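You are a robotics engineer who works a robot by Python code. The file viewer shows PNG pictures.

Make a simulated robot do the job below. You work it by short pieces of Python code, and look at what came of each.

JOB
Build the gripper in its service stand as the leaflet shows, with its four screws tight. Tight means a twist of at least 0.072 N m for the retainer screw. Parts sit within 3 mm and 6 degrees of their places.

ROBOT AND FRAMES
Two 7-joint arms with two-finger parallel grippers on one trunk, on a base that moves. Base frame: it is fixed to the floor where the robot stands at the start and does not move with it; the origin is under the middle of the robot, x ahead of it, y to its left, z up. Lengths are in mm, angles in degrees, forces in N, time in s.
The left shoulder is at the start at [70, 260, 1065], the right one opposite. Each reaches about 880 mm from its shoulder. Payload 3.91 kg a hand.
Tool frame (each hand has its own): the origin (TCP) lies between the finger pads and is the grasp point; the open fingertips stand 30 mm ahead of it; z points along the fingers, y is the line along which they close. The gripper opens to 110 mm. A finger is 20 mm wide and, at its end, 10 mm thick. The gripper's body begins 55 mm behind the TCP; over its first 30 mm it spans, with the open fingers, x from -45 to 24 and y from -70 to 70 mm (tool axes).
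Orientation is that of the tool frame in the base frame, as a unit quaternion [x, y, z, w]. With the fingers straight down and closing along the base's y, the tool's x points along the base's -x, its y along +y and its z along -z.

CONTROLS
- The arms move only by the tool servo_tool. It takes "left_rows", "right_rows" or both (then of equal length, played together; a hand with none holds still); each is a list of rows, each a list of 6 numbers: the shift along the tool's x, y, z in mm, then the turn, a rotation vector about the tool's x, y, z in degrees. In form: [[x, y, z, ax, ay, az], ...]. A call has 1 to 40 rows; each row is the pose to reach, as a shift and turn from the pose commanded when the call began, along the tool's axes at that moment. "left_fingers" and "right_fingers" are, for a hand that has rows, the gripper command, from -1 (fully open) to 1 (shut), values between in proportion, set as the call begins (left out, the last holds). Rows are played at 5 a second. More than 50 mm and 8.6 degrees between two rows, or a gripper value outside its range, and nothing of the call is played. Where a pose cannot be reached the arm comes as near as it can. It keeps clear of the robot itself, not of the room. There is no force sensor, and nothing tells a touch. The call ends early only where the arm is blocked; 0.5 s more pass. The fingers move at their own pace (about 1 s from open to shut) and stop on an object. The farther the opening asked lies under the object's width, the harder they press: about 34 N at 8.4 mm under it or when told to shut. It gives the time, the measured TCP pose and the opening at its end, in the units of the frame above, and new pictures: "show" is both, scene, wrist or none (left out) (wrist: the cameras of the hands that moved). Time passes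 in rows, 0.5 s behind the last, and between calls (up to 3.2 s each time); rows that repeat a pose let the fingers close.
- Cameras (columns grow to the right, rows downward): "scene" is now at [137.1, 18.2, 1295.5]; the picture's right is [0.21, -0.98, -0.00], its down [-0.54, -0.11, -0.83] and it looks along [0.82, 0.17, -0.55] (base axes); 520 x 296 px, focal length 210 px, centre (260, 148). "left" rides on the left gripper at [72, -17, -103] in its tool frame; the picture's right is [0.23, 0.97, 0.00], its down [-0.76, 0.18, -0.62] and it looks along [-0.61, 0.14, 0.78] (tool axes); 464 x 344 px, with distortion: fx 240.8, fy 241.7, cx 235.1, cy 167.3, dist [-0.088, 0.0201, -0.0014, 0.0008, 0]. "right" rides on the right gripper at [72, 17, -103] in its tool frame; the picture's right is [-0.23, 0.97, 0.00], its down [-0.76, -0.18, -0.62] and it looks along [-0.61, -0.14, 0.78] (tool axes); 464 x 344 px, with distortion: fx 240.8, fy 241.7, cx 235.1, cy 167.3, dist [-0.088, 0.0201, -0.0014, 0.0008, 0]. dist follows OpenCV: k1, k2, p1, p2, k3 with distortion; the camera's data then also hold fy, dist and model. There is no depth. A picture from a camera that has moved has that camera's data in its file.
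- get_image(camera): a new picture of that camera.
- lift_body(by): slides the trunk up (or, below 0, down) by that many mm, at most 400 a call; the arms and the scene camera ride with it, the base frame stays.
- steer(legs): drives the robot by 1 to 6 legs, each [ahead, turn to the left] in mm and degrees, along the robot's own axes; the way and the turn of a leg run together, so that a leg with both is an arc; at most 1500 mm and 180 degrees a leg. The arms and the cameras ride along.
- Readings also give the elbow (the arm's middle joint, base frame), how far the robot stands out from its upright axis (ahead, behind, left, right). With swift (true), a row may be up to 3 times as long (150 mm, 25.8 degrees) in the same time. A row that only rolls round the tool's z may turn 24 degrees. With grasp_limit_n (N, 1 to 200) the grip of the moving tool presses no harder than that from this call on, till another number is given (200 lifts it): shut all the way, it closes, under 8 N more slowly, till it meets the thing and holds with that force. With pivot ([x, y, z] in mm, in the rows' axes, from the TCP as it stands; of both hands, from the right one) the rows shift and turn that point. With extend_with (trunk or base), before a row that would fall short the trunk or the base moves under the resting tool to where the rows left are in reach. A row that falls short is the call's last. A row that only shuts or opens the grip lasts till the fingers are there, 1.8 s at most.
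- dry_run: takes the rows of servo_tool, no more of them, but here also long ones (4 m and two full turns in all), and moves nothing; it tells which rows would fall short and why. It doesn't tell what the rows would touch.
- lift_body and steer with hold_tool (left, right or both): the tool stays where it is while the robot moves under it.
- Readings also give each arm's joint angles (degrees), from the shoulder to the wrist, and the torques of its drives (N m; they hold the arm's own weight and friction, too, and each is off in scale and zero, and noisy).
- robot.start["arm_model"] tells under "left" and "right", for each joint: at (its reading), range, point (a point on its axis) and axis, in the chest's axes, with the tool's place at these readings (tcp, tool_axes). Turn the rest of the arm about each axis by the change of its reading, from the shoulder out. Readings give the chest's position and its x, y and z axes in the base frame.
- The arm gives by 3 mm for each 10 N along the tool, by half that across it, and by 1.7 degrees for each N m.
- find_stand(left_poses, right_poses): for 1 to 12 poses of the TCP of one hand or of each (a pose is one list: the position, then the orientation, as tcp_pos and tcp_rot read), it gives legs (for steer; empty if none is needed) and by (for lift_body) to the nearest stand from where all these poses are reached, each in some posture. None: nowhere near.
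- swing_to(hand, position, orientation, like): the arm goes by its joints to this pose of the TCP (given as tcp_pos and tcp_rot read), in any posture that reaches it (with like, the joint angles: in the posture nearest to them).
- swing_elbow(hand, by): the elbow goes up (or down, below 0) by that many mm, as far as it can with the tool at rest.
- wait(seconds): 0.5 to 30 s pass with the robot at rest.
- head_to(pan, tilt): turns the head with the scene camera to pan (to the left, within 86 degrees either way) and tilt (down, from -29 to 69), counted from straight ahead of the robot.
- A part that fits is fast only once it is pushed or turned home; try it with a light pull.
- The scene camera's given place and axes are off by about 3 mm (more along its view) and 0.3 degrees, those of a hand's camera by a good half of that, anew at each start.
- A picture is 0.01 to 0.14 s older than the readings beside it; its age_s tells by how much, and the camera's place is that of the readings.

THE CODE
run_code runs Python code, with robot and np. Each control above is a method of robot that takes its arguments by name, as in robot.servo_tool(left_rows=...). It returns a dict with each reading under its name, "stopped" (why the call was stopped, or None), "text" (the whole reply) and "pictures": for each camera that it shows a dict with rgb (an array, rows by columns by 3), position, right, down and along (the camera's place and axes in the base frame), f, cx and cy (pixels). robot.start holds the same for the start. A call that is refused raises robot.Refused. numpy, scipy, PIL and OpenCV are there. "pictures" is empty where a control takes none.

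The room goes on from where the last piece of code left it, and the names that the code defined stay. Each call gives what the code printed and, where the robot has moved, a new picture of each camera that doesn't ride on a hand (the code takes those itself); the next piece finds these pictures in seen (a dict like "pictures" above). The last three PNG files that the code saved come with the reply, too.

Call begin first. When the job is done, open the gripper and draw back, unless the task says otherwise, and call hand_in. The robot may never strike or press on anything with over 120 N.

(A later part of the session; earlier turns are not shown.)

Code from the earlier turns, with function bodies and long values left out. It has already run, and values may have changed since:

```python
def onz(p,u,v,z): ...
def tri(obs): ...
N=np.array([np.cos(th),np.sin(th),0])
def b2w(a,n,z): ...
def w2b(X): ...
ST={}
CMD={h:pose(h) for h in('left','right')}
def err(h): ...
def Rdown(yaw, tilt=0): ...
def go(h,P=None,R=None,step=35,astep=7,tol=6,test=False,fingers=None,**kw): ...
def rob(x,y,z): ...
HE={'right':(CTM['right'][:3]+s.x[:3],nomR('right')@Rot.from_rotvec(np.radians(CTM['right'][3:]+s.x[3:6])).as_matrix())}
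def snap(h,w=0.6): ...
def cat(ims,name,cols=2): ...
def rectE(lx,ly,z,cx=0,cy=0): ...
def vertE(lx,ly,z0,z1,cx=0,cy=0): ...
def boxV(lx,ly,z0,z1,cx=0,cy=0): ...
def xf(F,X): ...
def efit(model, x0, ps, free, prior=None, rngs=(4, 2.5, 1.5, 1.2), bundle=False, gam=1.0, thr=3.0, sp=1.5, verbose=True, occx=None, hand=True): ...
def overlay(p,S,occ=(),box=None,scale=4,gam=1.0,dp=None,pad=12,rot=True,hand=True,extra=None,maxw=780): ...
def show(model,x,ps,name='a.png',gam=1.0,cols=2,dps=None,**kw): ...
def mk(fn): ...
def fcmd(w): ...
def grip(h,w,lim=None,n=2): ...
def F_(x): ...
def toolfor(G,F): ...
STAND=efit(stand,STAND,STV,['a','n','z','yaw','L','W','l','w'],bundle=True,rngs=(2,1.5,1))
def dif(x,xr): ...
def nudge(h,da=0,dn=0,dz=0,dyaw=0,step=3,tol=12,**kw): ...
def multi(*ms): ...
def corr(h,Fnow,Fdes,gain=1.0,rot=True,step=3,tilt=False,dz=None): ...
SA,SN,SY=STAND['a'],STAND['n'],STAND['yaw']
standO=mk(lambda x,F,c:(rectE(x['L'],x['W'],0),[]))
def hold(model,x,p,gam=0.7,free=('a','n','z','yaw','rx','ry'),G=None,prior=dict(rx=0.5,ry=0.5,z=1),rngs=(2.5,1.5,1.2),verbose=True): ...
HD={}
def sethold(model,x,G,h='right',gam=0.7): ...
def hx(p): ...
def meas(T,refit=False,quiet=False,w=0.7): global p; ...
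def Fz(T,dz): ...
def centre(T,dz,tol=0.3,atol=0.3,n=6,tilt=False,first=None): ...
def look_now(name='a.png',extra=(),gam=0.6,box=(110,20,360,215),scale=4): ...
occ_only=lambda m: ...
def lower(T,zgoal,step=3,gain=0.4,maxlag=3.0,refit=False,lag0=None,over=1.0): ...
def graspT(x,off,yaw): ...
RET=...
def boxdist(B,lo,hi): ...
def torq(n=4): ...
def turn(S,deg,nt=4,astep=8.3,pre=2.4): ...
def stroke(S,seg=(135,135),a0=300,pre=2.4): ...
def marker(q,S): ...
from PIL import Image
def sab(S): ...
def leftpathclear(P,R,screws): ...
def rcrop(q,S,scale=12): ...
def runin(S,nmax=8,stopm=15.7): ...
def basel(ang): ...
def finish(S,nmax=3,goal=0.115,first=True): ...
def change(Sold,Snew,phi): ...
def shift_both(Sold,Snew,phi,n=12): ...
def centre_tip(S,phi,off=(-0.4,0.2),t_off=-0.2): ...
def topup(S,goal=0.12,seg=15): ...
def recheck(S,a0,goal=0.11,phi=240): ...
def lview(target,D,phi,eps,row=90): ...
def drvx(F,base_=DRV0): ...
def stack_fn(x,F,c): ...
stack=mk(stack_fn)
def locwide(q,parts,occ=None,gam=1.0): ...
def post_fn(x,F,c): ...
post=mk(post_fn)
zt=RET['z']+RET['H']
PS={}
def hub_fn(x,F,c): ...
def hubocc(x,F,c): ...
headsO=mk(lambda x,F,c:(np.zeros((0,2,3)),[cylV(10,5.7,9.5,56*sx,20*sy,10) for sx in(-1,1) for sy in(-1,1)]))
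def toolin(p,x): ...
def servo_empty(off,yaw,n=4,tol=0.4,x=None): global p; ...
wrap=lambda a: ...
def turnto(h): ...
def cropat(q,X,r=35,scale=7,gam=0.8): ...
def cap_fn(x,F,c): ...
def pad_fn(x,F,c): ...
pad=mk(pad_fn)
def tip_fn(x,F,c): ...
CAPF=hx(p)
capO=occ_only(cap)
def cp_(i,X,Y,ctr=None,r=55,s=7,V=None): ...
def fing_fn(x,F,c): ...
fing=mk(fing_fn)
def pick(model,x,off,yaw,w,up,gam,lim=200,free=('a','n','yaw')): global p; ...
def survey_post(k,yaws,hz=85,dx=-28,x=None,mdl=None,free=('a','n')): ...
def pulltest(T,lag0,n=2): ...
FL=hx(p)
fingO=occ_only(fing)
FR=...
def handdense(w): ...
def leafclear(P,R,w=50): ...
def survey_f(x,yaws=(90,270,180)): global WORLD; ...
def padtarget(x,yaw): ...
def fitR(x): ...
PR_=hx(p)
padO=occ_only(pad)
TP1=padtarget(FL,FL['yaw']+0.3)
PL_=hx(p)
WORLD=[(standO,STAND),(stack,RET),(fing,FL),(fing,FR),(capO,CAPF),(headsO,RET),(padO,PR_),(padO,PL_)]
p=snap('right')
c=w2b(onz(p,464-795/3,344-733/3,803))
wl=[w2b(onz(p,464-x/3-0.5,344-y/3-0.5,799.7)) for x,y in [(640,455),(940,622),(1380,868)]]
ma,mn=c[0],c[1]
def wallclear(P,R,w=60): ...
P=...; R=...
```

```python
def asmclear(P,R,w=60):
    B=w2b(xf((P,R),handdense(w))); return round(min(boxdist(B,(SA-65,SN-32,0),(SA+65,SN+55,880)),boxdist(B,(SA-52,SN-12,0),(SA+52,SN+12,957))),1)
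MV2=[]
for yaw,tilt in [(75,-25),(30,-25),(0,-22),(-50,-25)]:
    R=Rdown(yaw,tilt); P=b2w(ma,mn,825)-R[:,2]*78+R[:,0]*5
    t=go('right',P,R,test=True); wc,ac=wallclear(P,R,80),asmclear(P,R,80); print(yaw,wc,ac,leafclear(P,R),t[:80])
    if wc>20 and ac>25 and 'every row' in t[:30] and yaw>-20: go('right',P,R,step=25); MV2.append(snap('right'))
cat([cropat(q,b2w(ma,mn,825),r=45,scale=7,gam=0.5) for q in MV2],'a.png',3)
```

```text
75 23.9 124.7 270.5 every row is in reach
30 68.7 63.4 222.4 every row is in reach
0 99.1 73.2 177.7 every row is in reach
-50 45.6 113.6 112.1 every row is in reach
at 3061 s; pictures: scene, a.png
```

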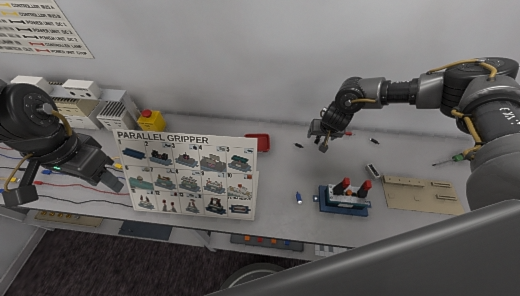

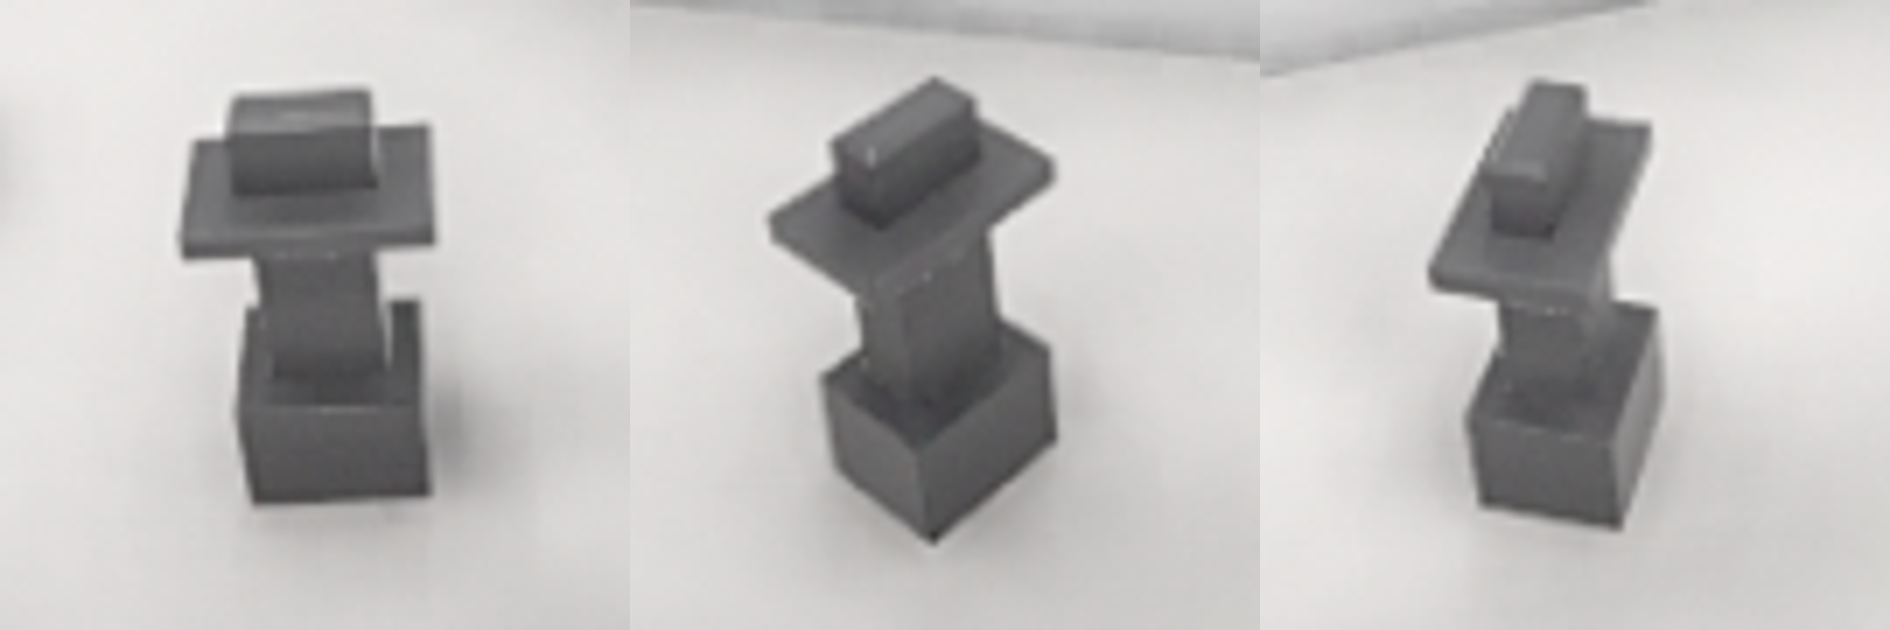

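```python
ctr=b2w(ma,mn,825)
c_=lambda i,X,Y:cp_(i,X,Y,ctr,45,7,MV2)
for o in [c_(0,253,503),c_(0,431,494),c_(1,303,544),c_(1,427,437),c_(1,207,466),c_(2,222,505),c_(2,360,529)]: print(np.round(w2b(onz(*o,799.7)),1))
for nm,o in dict(footTop=[c_(0,243,407),c_(1,290,450),c_(2,352,440)],plateFar=[c_(0,431,125),c_(1,352,115)],plateR=[c_(0,436,228),c_(1,425,163),c_(2,390,125)],plateL=[c_(0,195,141),c_(1,139,215),c_(2,168,268)],peg=[c_(0,369,90),c_(1,305,77),c_(2,273,78)]).items():
    X,r_=tri(o); print(nm,np.round(w2b(X),1),r_)
```

```text
[1066.4  761.1  799.7]
[1076.4  779.8  799.7]
[1067.3  759.9  799.7]
[1077.2  779.   799.7]
[1052.   768.5  799.7]
[1053.1  768.5  799.7]
[1068.3  760.6  799.7]
footTop [1067.7  760.6  815.5] [1.2, 0.86, 0.76]
plateFar [1068.   787.8  843. ] [1.69, 1.69]
plateR [1079.4  781.6  841. ] [0.44, 0.62, 0.39]
plateL [1051.1  765.8  841.3] [0.46, 0.52, 0.48]
peg [1066.4  781.4  851.1] [0.49, 0.69, 0.49]
at 3061 s; pictures: none, as the robot has not moved
```

```python
def mount_fn(x,F,c):
    L,W,H1,cl,cw,H2,pl,pw,H3,gl,gw,H4=[x[k] for k in('L','W','H1','cl','cw','H2','pl','pw','H3','gl','gw','H4')]; ex,ey=x['ex'],x['ey']
    E=rectE(L,W,0)+rectE(L,W,H1)+vertE(L,W,0,H1)+vertE(cl,cw,H1+1,H2,ex,ey)+rectE(pl,pw,H2,ex,ey)+rectE(pl,pw,H3,ex,ey)+vertE(gl,gw,H3+0.5,H4-0.6,ex,ey)+rectE(gl-0.4,gw-0.4,H4-0.2,ex,ey)
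    k=0.3
    return E,[boxV(L-k,W-k,0.1,H1-0.1),boxV(cl-k,cw-k,H1-1,H2+1,ex,ey),boxV(pl-k,pw-k,H2+0.1,H3-0.1,ex,ey),boxV(gl-0.7,gw-0.7,H3-1,H4-0.5,ex,ey)]
mount=mk(mount_fn)
MT=dict(a=1064.6,n=773.8,z=799.7,yaw=62,L=21.5,W=17.5,H1=16,cl=14,cw=10,H2=39,pl=28,pw=17,H3=42,gl=16,gw=6,H4=51,ex=0,ey=0)
MT=efit(mount,MT,MV2,['a','n','yaw','L','W','H1','cl','cw','H2','pl','pw','H3','gl','gw','H4','ex','ey'],bundle=True,gam=0.6,rngs=(4,2.5,1.5,1.2))
show(mount,MT,MV2,gam=0.5,dps=efit.dp,cols=3,maxw=800)
```

```text
n 704 med px 0.16 a=1064.93±0.32 n=773.62±0.36 yaw=62.36±0.42 L=21.44±0.20 W=17.47±0.23 H1=15.55±0.26 cl=13.45±0.34 cw=9.47±0.60 H2=38.67±0.28 pl=28.03±0.23 pw=19.10±0.21 H3=38.68±0.28 gl=15.62±0.31 gw=7.35±0.29 H4=50.69±0.25 ex=-0.02±0.14 ey=0.34±0.19
at 3061 s; pictures: a.png
```

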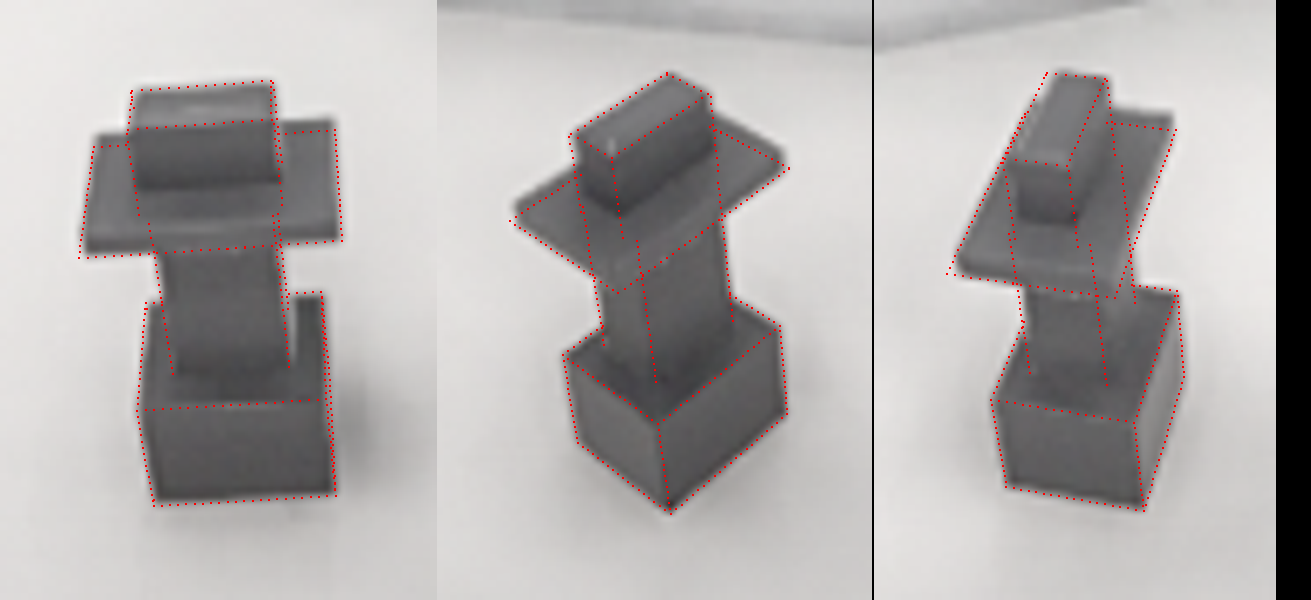

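```python
_mf=mount_fn
def mount_fn(x,F,c): return _mf(dict(x,H3=x['H2']+3),F,c)
mount=mk(mount_fn)
MT.update(ex=0,ey=0,H2=38.7,pw=18,gw=7)
MT=efit(mount,MT,MV2,['a','n','yaw','L','W','H1','H2','pl','pw','gl','gw','H4'],bundle=True,gam=0.6,rngs=(1.5,1.2))
show(mount,MT,MV2,gam=0.5,dps=efit.dp,cols=3,maxw=800,name='b.png')
Pg,Rg_=graspT(MT,(0,0,42),270); print(w2b(Pg),wallclear(Pg,Rg_,40),go('right',Pg,Rg_,test=True)[:200])
go('right',b2w(1040,660,1060),Rdown(30))
for y in (120,220,300): go('right',b2w(1040,660,1060),Rdown(y))
go('right',b2w(1050,700,1000),Rg_)
print(ST['right_joint angles'],go('right',Pg,Rg_,test=True)[:200],w2b(np.array(ST['right_elbow'])))
```

```text
n 648 med px 0.16 a=1064.99±0.31 n=773.64±0.35 yaw=61.87±0.43 L=21.40±0.19 W=17.52±0.21 H1=15.57±0.26 H2=38.28±0.20 pl=27.64±0.24 pw=17.81±0.23 gl=15.63±0.32 gw=7.22±0.29 H4=50.92±0.21
[1064.99  773.64  841.7 ] 11.7 every row is in reach
[104.4, 40.2, -129.5, 98.2, -58.7, 7.0, -163.7] every row is in reach [1229.27  606.58 1381.7 ]
at 3074 s; pictures: scene, b.png
```

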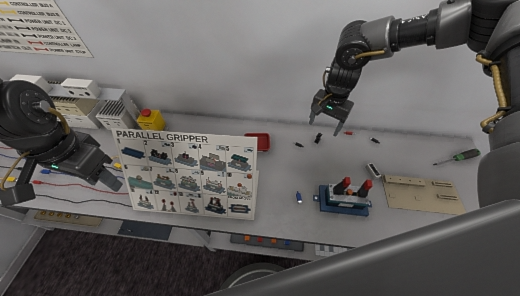

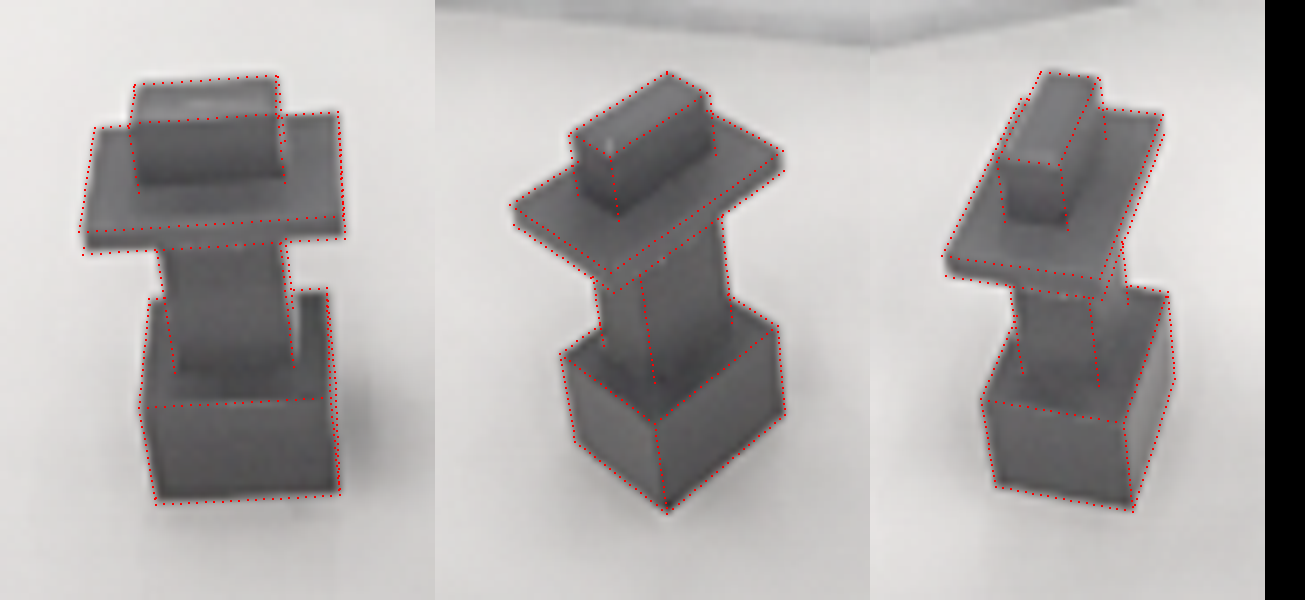

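```python
go('right',Pg+[0,0,60]-25*N,Rg_,fingers=fcmd(38),step=20)
x2=pick(mount,MT,(0,0,42),270,38,48,0.6)
print(ST['right_joint angles'],err('right'))
cat([overlay(p,*mount(x2,p),box=(180,50,300,190),scale=5,gam=0.5)],'a.png')
```

```text
n 230 med px 0.25 a=1066.49±0.08 n=773.38±0.09 yaw=61.57±0.56
n 300 med px 0.26 a=1066.27±0.06 n=772.63±0.08 yaw=61.38±0.39
e [0.48 1.64 0.76]
n 302 med px 0.29 a=1066.40±0.06 n=773.07±0.08 yaw=61.52±0.39
e [0.09 0.5  1.18]
[85.2, 27.8, -142.9, 62.7, -36.8, 18.1, -173.1] (array([-0.7 ,  3.03,  0.88]), array([ 0.06,  0.13, -0.13]))
at 3081 s; pictures: scene, a.png
```

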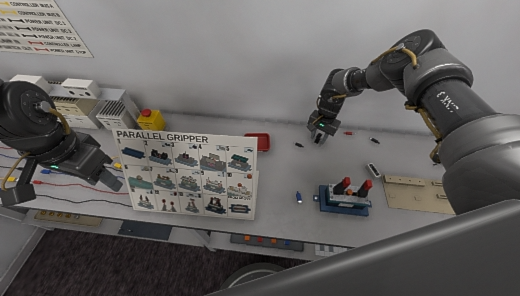

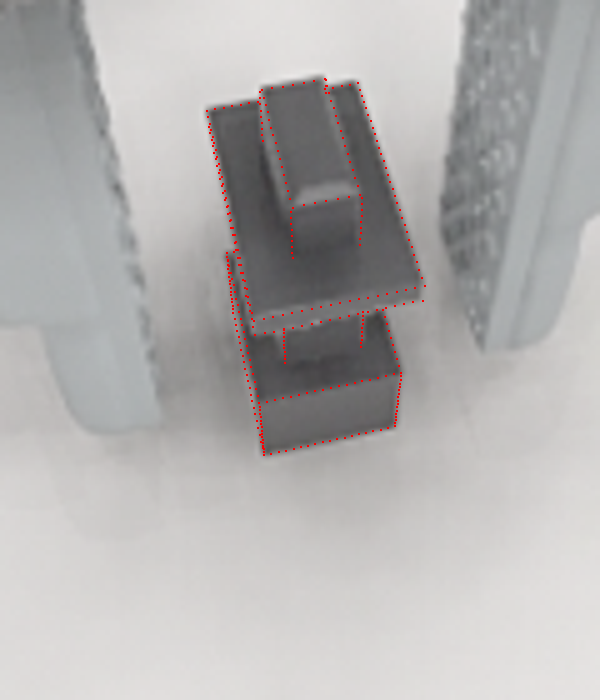

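```python
nudge('right',dz=-1.5)
p=snap('right'); x2=efit(mount,x2,[p],['a','n','z','yaw'],gam=0.8,rngs=(2.5,1.5,1.2),prior=dict(z=1.5)); print(toolin(p,x2))
print(grip('right',0,lim=200,n=4))
p=snap('right'); x3,G=hold(mount,dict(x2,z=799.7),p,gam=0.8,prior=dict(rx=0.3,ry=0.3,z=0.6))
ims=[overlay(p,*mount(x3,p),box=(185,60,295,180),scale=6,gam=0.5)]
nudge('right',dz=40,step=8)
p=snap('right'); x4,G2=hold(mount,x3,p,gam=0.8,G=G,prior=dict(rx=0.3,ry=0.3,z=0.3))
ims.append(overlay(p,*mount(x4,p),box=(185,60,295,180),scale=6,gam=0.5))
cat(ims,'a.png'); sethold(mount,x4,G2,gam=0.8)
```

```text
n 302 med px 0.27 a=1065.59±0.16 n=772.83±0.19 z=799.64±0.39 yaw=61.23±0.37
[-0.02 -0.21 39.76]
17.6
n 179 med px 0.23 a=1065.61±0.22 n=772.80±0.19 z=799.77±0.40 yaw=61.81±0.59 rx=0.02±0.21 ry=-0.05±0.21
in hand (array([ 0.1 ,  0.05, 39.43]), array([  0.04,   0.15, 179.61])) 17.6
n 182 med px 0.20 a=1065.87±0.19 n=772.45±0.16 z=840.59±0.26 yaw=61.83±0.59 rx=0.02±0.21 ry=-0.10±0.19
in hand (array([ 0.1 ,  0.07, 39.41]), array([  0.07,   0.2 , 179.58])) 17.6
at 3086 s; pictures: scene, a.png
```

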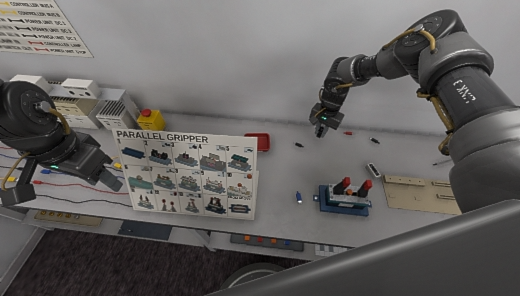

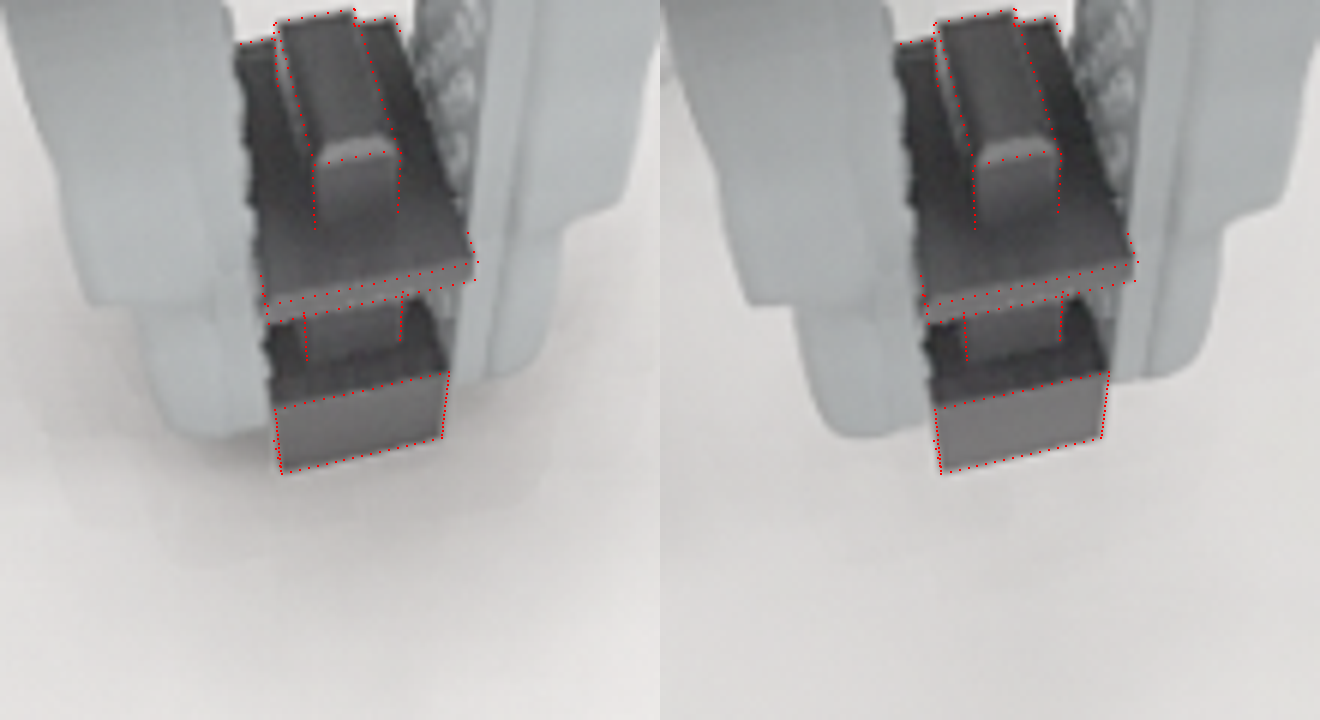

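```python
go('right',b2w(1060,720,960),CMD['right'][1],step=20)
go('right',b2w(1100,640,1030),Rdown(272))
turnto(95) if False else None
o=w2b(xf(F_(RET),[0.05,41.05,0]))
TMt=dict(MT,a=o[0],n=o[1],z=zt+0.1,yaw=RET['yaw'],rx=0,ry=0)
P,R=toolfor(HD['G'],Fz(TMt,40))
print(np.round(w2b(P)),go('right',P,R,test=True))
go('right',P+[0,0,90],R); p=snap('right'); locwide(p,WORLD,mount(hx(p),p)[1],gam=0.7)
go('right',P,R,step=12); p=snap('right'); locwide(p,WORLD,mount(hx(p),p)[1],gam=0.7)
X=efit(multi(*[w for w in WORLD if w[0] is not stack],(stack,None)),RET,[p],['a','n','yaw'],bundle=True,gam=0.7,rngs=(2,1.5,1.2),occx=mount(hx(p),p)[1]); print(dif(X,RET))
PS['S'].update(a=o[0],n=o[1],yaw=RET['yaw'],l=12,w=8.5,H=11)
look_now(box=(130,20,350,200),scale=4.5,gam=0.8,extra=[(post,PS['S'])])
```

```text
[1145.  556.  948.] every row is in reach
locwide 470 0.21 [0.4 0.9 0. ]
locwide 477 0.18 [ 0.   0.2 -0.6]
n 476 med px 0.15 a=1145.34±0.11 n=514.27±0.13 yaw=0.84±0.14
(array([-0.01, -0.29,  0.  ]), array([ 0.  ,  0.  , -0.12]))
at 3094 s; pictures: scene, a.png
```

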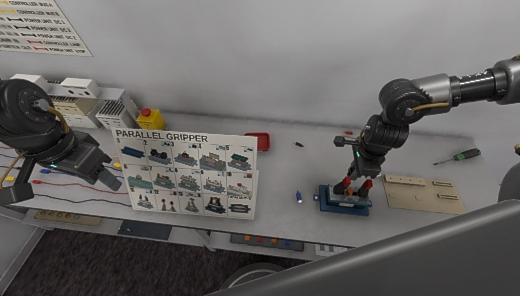

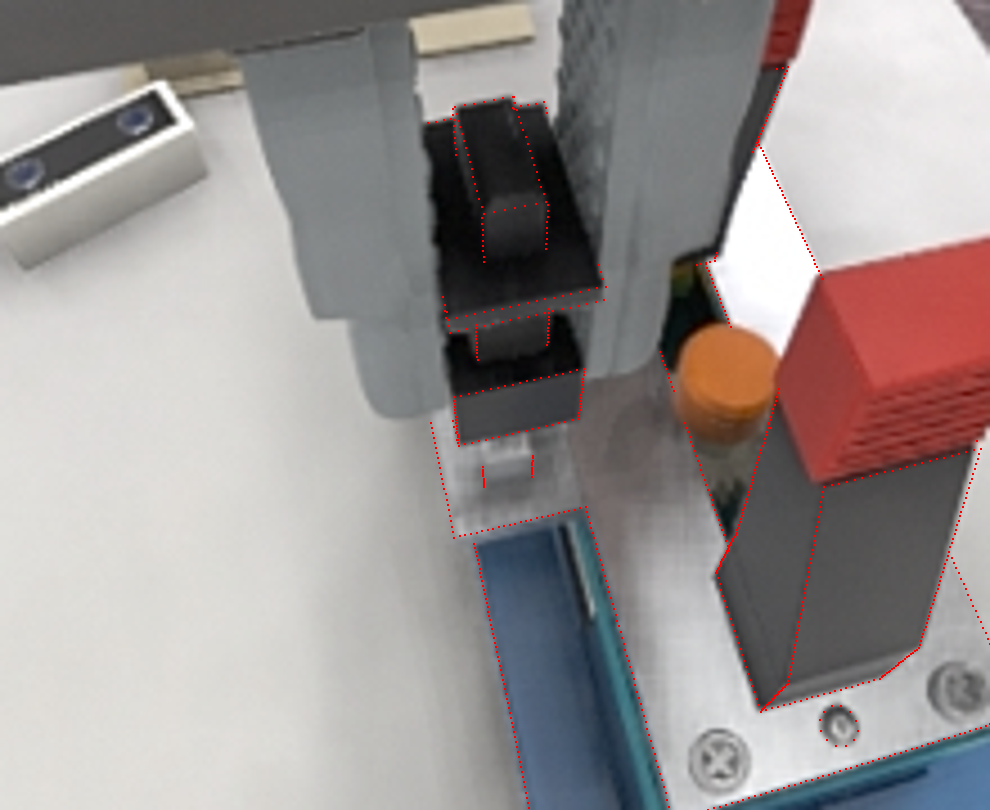

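```python
dn_=-0.2
RET['n']+=dn_
o=w2b(xf(F_(RET),[0.05,41.05,0])); TMt.update(a=o[0],n=o[1])
WORLD=[(standO,STAND),(stack,RET),(fingO,FL),(fingO,FR),(capO,CAPF),(headsO,RET),(padO,PR_),(padO,PL_)]
meas(TMt)
corr('right',F_(hx(p)),Fz(TMt,18),1.0,step=6,tilt=True)
d,e,lag=centre(TMt,14,tol=0.3,atol=0.8)
lag00=lag[2]
d,e,lag=lower(TMt,6,step=1.6,gain=0.5,maxlag=2.2)
look_now(box=(150,40,330,190),scale=5.5,gam=0.8)
```

```text
d [-2.48  0.13 38.18] e [-0.03  0.15  0.16] lag [-2.4 -0.1 -1.8] J [15.6, -1.34, 4.8, 2.51] n 306 0.17 sh 0.4 
d [-1.3   0.58 17.54] e [-0.07  0.24  0.19] lag [-3.5  0.5 -2.3] J [15.81, 0.73, 4.11, 2.88] n 332 0.16 sh 0.4 
d [ 0.34 -0.45 14.91] e [-0.06  0.27 -0.39] lag [-3.2  0.1 -1.4] J [15.26, 0.27, 4.62, 3.12] n 331 0.17 sh 0.9 
d [ 0.16 -0.16 14.06] e [-0.05  0.25  0.2 ] lag [-3.1  0.  -1.6] J [15.36, 0.45, 5.12, 3.05] n 339 0.18 sh 0.4 
d [ 0.93  0.17 12.56] e [-0.02  0.21  0.19] lag [-2.3  0.3 -1.5] J [15.31, 0.4, 4.52, 2.53] n 333 0.20 sh 0.7 
d [ 0.11  0.04 10.75] e [-0.11  0.2   0.11] lag [-2.7  0.3 -1.7] J [15.24, 0.4, 5.05, 2.74] n 334 0.17 sh 0.4 
d [ 0.12 -0.22  9.42] e [-0.03  0.24 -0.32] lag [-2.6  0.  -1.4] J [13.87, 0.52, 3.92, 3.39] n 346 0.15 sh 0.7 
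d [ 0.05 -0.06  7.29] e [-0.11  0.19 -0.28] lag [-2.6  0.1 -2. ] J [15.63, 0.36, 3.99, 3.56] n 350 0.18 sh 0.9 
d [ 0.04 -0.27  5.97] e [0.02 0.23 0.21] lag [-2.6 -0.2 -1.7] J [14.86, 0.93, 4.38, 3.99] n 342 0.18 sh 0.4 
lag0 -1.6
at 3106 s; pictures: scene, a.png
```

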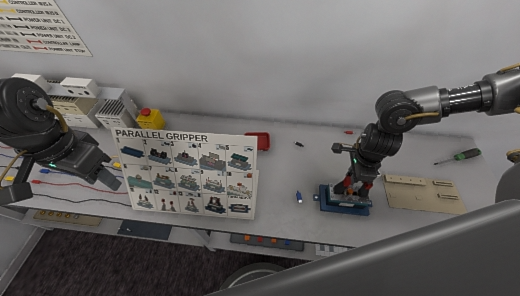

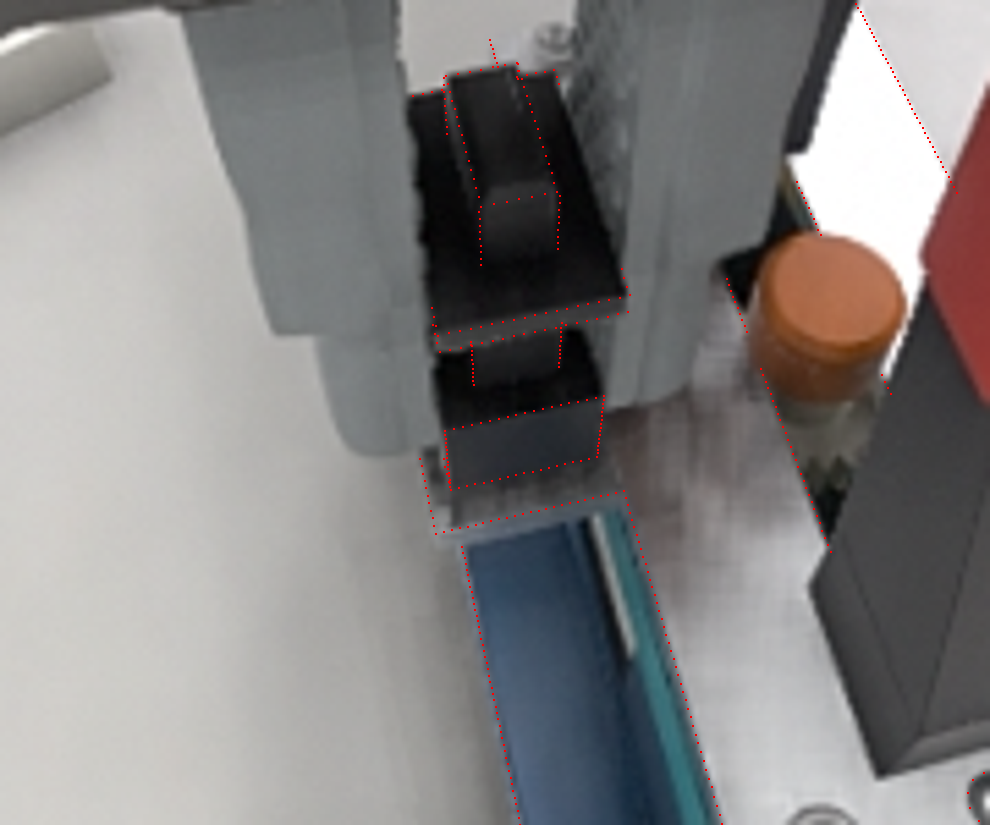

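```python
d,e,lag=lower(TMt,-3,step=1.6,gain=0.4,maxlag=3.0,lag0=-1.6)
nudge('right',dz=-2,step=1.0); d,e,lag=meas(TMt,refit=True)
look_now(box=(150,40,330,190),scale=5.5,gam=0.8)
pulltest(TMt,-1.6)
```

```text
d [ 0.13 -0.43  3.41] e [0.06 0.34 0.15] lag [-2.4 -0.5 -2.7] J [14.18, 1.26, 4.17, 4.05] n 352 0.16 sh 0.9 
d [ 0.01 -0.13  2.72] e [-0.12  0.22  0.29] lag [-2.5 -0.3 -1.7] J [15.07, 0.63, 3.96, 3.52] n 353 0.17 sh 0.5 
d [ 0.03 -0.02  1.34] e [-0.09  0.2  -0.29] lag [-2.5 -0.2 -1.5] J [15.5, 1.1, 4.45, 2.14] n 357 0.19 sh 1.0 
d [-0.2   0.16  0.64] e [ 0.01 -0.   -0.27] lag [-2.9 -0.1 -0.6] J [15.04, 0.67, 4.74, 2.67] n 360 0.20 sh 0.8 
d [-0.34  0.27  1.09] e [ 0.18 -0.12 -0.04] lag [-3.2 -0.1  1.4] J [13.62, 0.48, 3.71, 2.76] n 353 0.22 sh 0.6 
lag0 -1.6
d [-0.34  0.27  1.05] e [ 0.19 -0.13 -0.02] lag [-3.2 -0.1  3.4] J [12.14, -0.58, 3.17, 2.81] n 353 0.21 sh 0.7  refit [-0.49  0.21  1.05] [ 0.12  0.16 -0.39]
d [-0.26  0.35  1.62] e [ 0.14 -0.01  0.22] lag [-3.  0. -1.] J [15.51, 0.17, 5.01, 3.16] n 348 0.21 sh 0.9 
d [-0.15 -0.21  2.01] e [0.07 0.03 0.15] lag [-2.9 -0.5 -1.6] J [15.58, 0.69, 4.21, 3.8] n 350 0.17 sh 0.4 
d [-0.16  0.01  3.41] e [0.05 0.08 0.22] lag [-2.9 -0.2 -1.2] J [15.76, 0.62, 4.41, 3.18] n 352 0.19 sh 0.6 
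d [-0.6  -0.14  0.59] e [ 0.21 -0.07  0.19] lag [-3.4 -0.5  0.4] J [14.36, -0.29, 4.46, 3.78] n 346 0.16 sh 0.4
at 3119 s; pictures: scene, a.png
```

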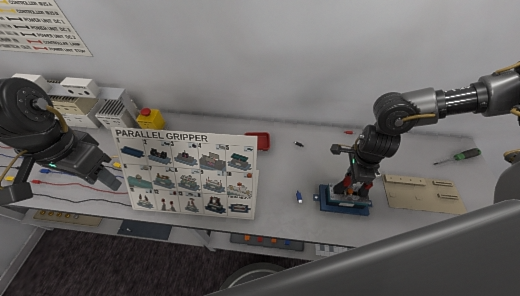

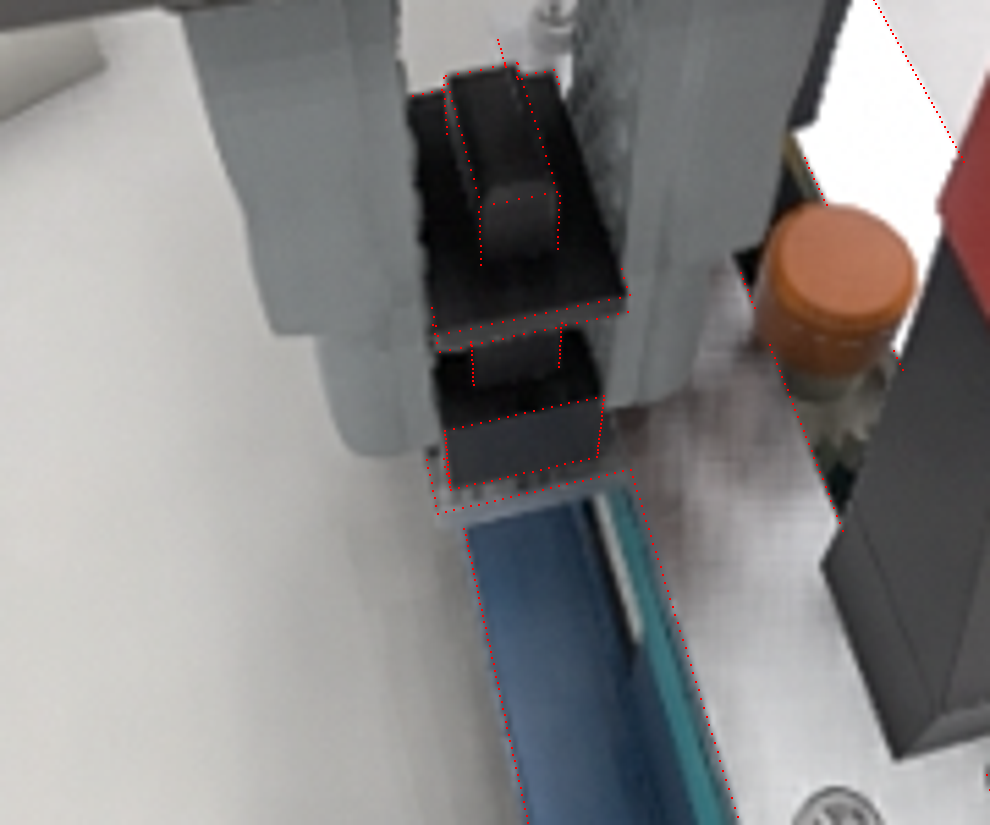

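```python
def stacktilt():
    X=efit(multi(*[w for w in WORLD if w[0] is not stack],(stack,None)),RET,[p],['a','n','z','rx','yaw'],bundle=True,gam=0.7,rngs=(2.5,1.5,1.2),occx=HD['model'](hx(p),p)[1],verbose=False,prior=dict(z=1)); print('   stack',dif(X,RET)); return dif(X,RET)
stacktilt()
for i in range(4):
    nudge('right',dz=-1.9,step=1.0,tol=16); d,e,lag=meas(TMt); dd,ee=stacktilt()
    if abs(dd[1])>1.2 or lag[2]+1.6>9: break
look_now(box=(150,40,330,190),scale=5.5,gam=0.8)
pulltest(TMt,-1.6); stacktilt()
```

```text
stack (array([0.56, 0.12, 0.21]), array([ 0.57,  0.  , -0.06]))
d [-0.62 -0.1   0.52] e [ 0.18 -0.07  0.2 ] lag [-3.4 -0.5  2.3] J [13.17, 0.36, 3.43, 2.69] n 342 0.18 sh 0.4 
   stack (array([0.55, 0.07, 0.16]), array([ 0.52,  0.  , -0.09]))
d [-0.6  -0.26  0.22] e [ 0.39 -0.18  0.15] lag [-3.5 -0.8  3.9] J [10.61, 0.25, 2.44, 3.35] n 347 0.16 sh 0.4 
   stack (array([ 0.54, -0.03, -0.15]), array([ 0.54,  0.  , -0.17]))
d [-0.65 -0.24  0.26] e [ 0.39 -0.23  0.19] lag [-3.6 -0.7  5.8] J [9.55, -0.12, 0.9, 2.36] n 343 0.17 sh 0.5 
   stack (array([ 0.52,  0.06, -0.1 ]), array([ 0.46,  0.  , -0.1 ]))
d [-0.61 -0.26  0.21] e [ 0.51 -0.11  0.21] lag [-3.4 -0.8  7.7] J [7.32, -0.03, 0.04, 1.47] n 343 0.17 sh 0.3 
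   stack (array([0.47, 0.06, 0.02]), array([ 0.51,  0.  , -0.03]))
d [-0.5  -0.    0.58] e [0.08 0.04 0.18] lag [-3.2 -0.3 -1.1] J [15.4, 0.99, 3.61, 3.65] n 345 0.18 sh 0.5 
d [-0.45  0.26  1.7 ] e [0.05 0.03 0.19] lag [-3.2 -0.  -1. ] J [15.27, 0.52, 4.47, 3.06] n 351 0.19 sh 0.3 
d [-0.43  0.33  2.23] e [0.03 0.14 0.16] lag [-3.1  0.1 -1.5] J [15.33, 0.5, 4.32, 3.16] n 350 0.17 sh 0.7 
d [-0.37  0.29  0.35] e [ 0.29 -0.13  0.17] lag [-3.2 -0.1  1.1] J [12.41, 0.84, 3.31, 3.63] n 352 0.18 sh 0.4 
   stack (array([ 0.47, -0.04, -0.08]), array([ 0.52,  0.  , -0.11]))
at 3131 s; pictures: scene, a.png
```

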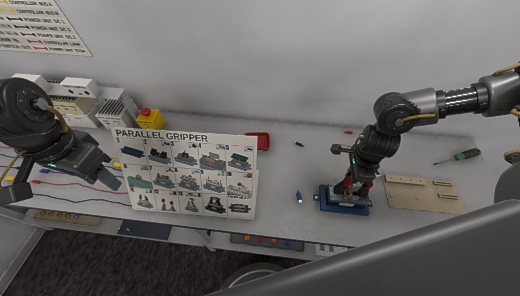

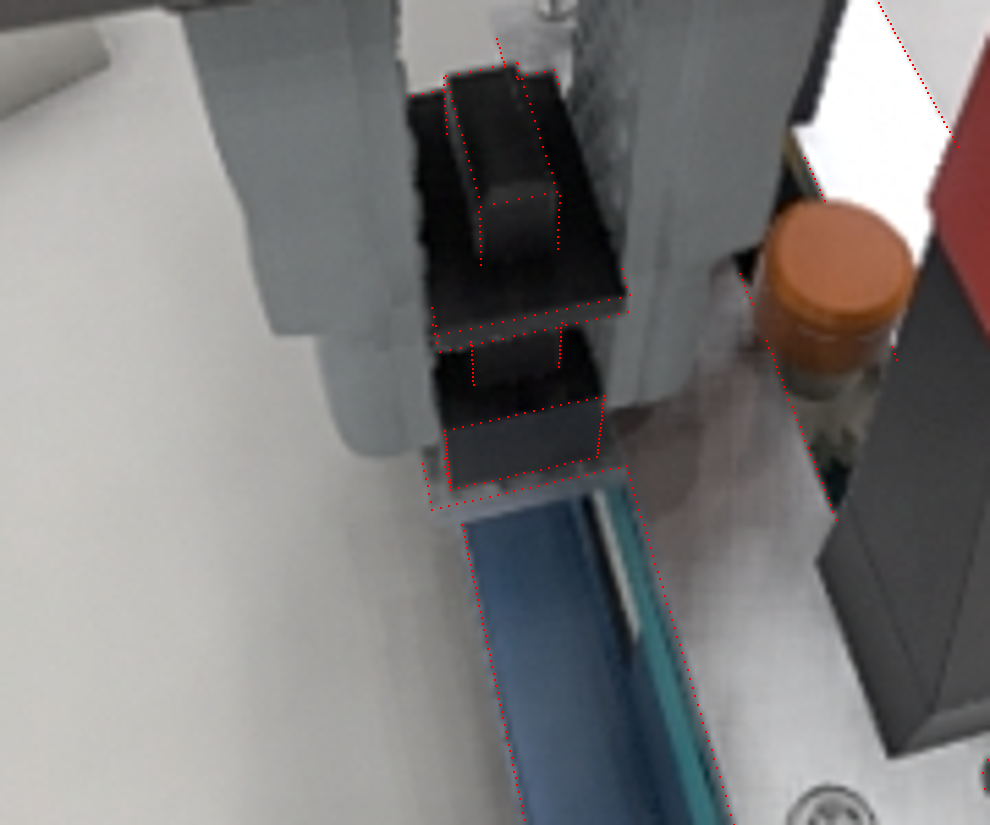

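```python
MF=hx(p)
print(grip('right',27,lim=200,n=3))
nudge('right',dz=55,step=6); nudge('right',dz=45,step=12); HD['model']=None
mountO=occ_only(mount)
WORLD=WORLD+[(mountO,MF)]
p=snap('right'); locwide(p,WORLD,gam=0.7)
MF.update(efit(mount,dict(MF,rx=0,ry=0),[p],['a','n','yaw'],gam=0.7,rngs=(2.5,1.5,1.2),occx=pad(PL_,p)[1])); print(F_(RET)[1].T@(F_(MF)[0]-F_(RET)[0]))
cat([overlay(p,*multi(*WORLD,(mount,MF))({},p),box=(130,0,350,180),scale=4.5,gam=0.7)],'b.png')
go('right',b2w(1200,600,1040),Rdown(220),fingers=fcmd(85))
go('right',b2w(1290,660,990),Rdown(130))
p=snap('right'); print(ST['right_joint angles'])
Image.fromarray(p['rgb']).resize((1392,1032),Image.BICUBIC).rotate(180).save('r.png')
```

```text
27.2
locwide 323 0.12 [ 0.5 -0.  -0.2]
n 186 med px 0.20 a=1144.43±0.12 n=555.66±0.10 yaw=0.47±0.72
[-0.23 41.31  6.15]
[95.3, 76.7, -113.3, 100.4, -72.0, -2.0, 5.1]
at 3142 s; pictures: scene, b.png, r.png
```

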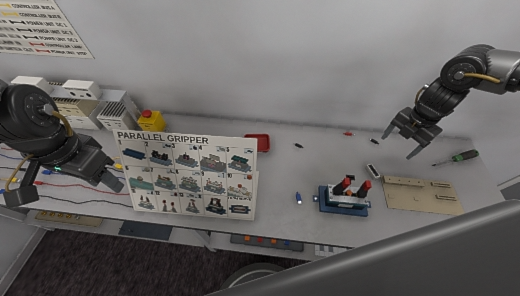

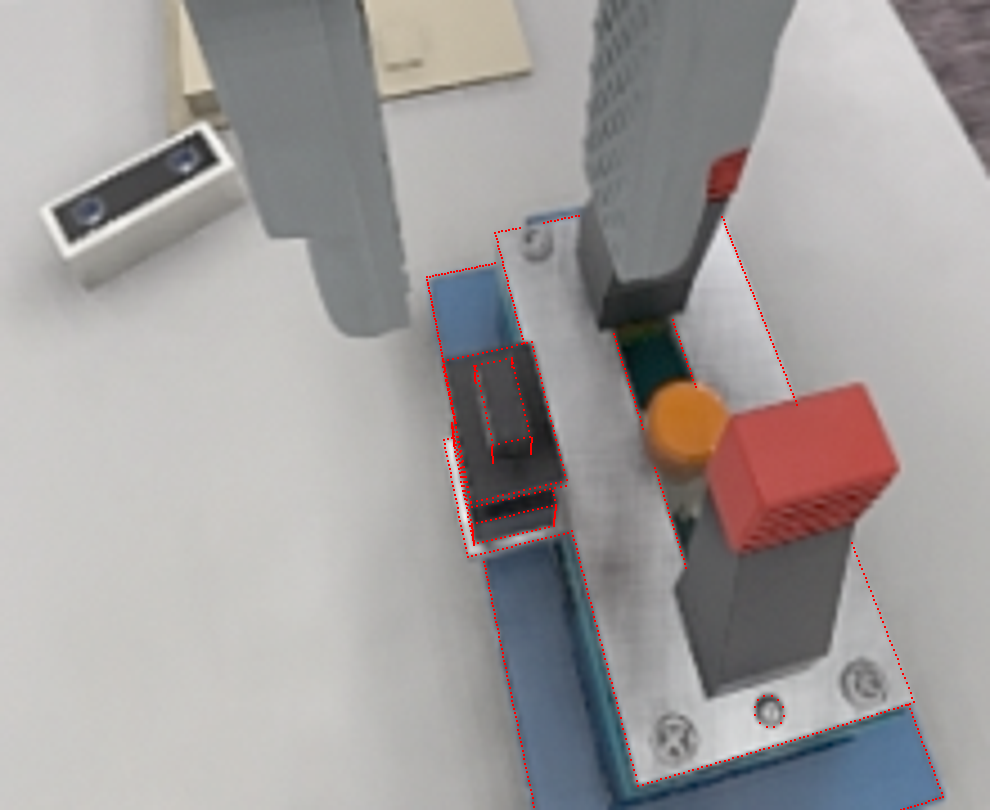

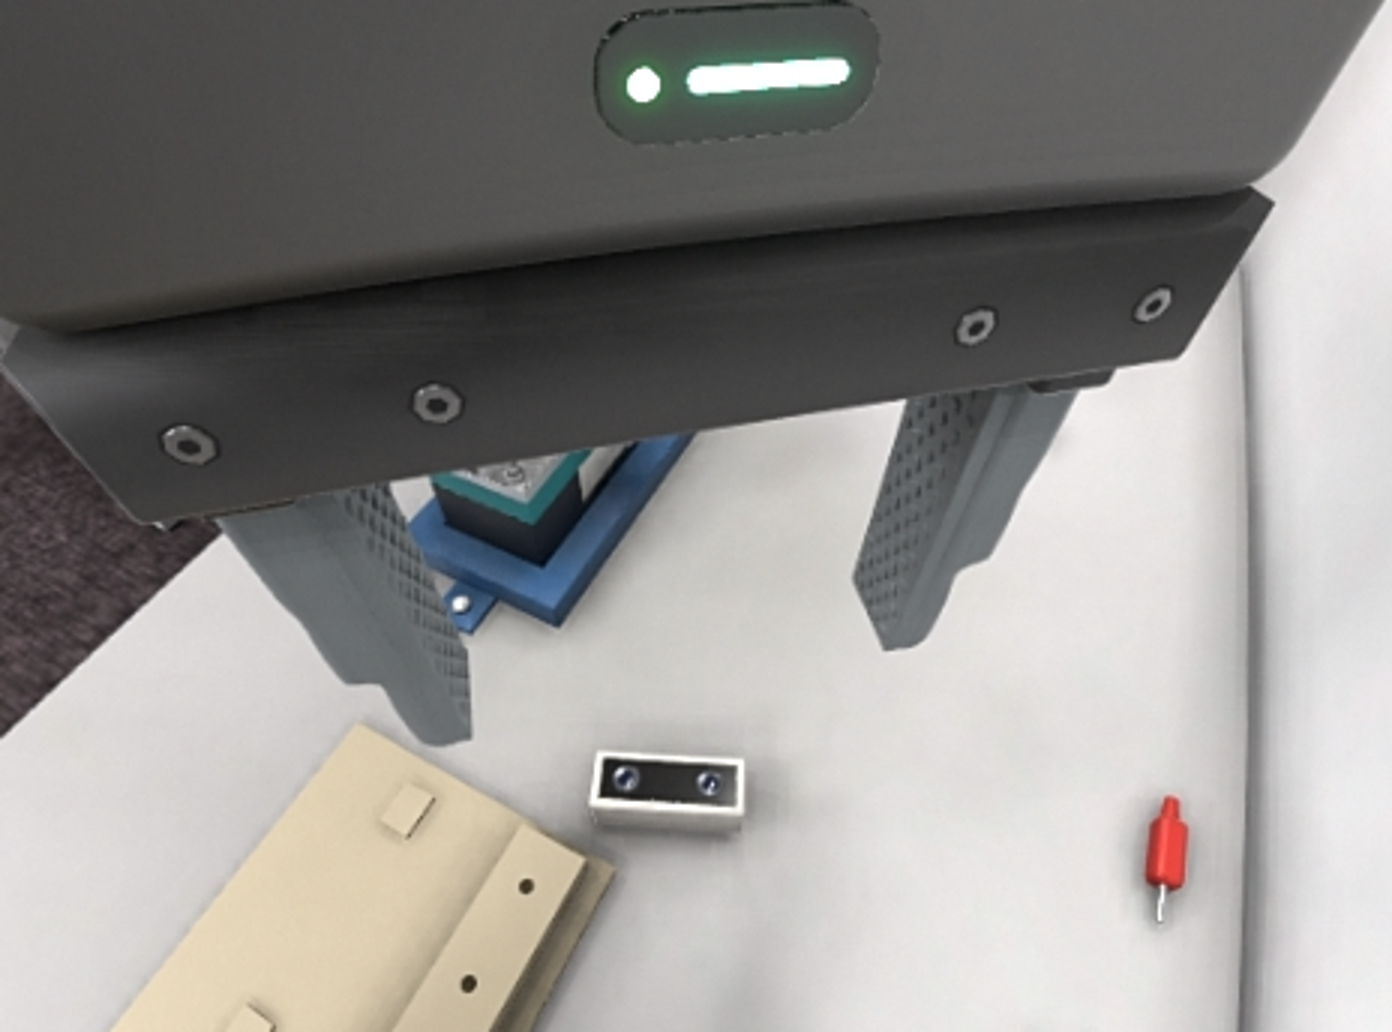

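```python
print(w2b(np.array(ST['right_elbow'])))
c1=w2b(onz(p,464-625/3-0.5,344-778/3-0.5,822)); c2=w2b(onz(p,464-710/3-0.5,344-783/3-0.5,822)); print(c1,c2)
ka,kn=(c1+c2)[:2]/2; ky=np.degrees(np.arctan2(*(c2-c1)[1::-1])); print(ka,kn,ky)
go('right',b2w(1230,600,1080),Rdown(130))
turnto(85)
go('right',b2w(ka,kn,1000),Rdown(130))
KV2=[]
for yaw,tilt in [(ky-90,-10),(ky,-10),(ky+90,0),(ky+180,0)]:
    R=Rdown(yaw,tilt); P=b2w(ka,kn,812)-R[:,2]*78+R[:,0]*5
    t=go('right',P,R,test=True); wc,ac=wallclear(P,R,85),asmclear(P,R,85); print(round(yaw),wc,ac,t[:80])
    if wc>20 and ac>25 and 'every row' in t[:30]:
        go('right',b2w(ka,kn,960),Rdown(yaw)); go('right',P,R,step=25); KV2.append(snap('right')); go('right',b2w(ka,kn,960),Rdown(yaw))
cat([cropat(q,b2w(ka,kn,812),r=52,scale=7,gam=1.2) for q in KV2],'a.png',2)
```

```text
[1425.97  486.53 1330.3 ]
[1277.14  631.19  822.  ] [1264.08  660.82  822.  ]
1270.6101967602408 646.0082175782319 113.78588599851724
base a,n,heading(from +a toward bench) [920.   81.8  85.4] [608.7, -694.5, 31.6]
24 168.8 33.6 every row is in reach
114 122.2 89.4 every row is in reach
204 99.0 49.3 every row is in reach
294 131.8 71.0 every row is in reach
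at 3174 s; pictures: scene, a.png
```

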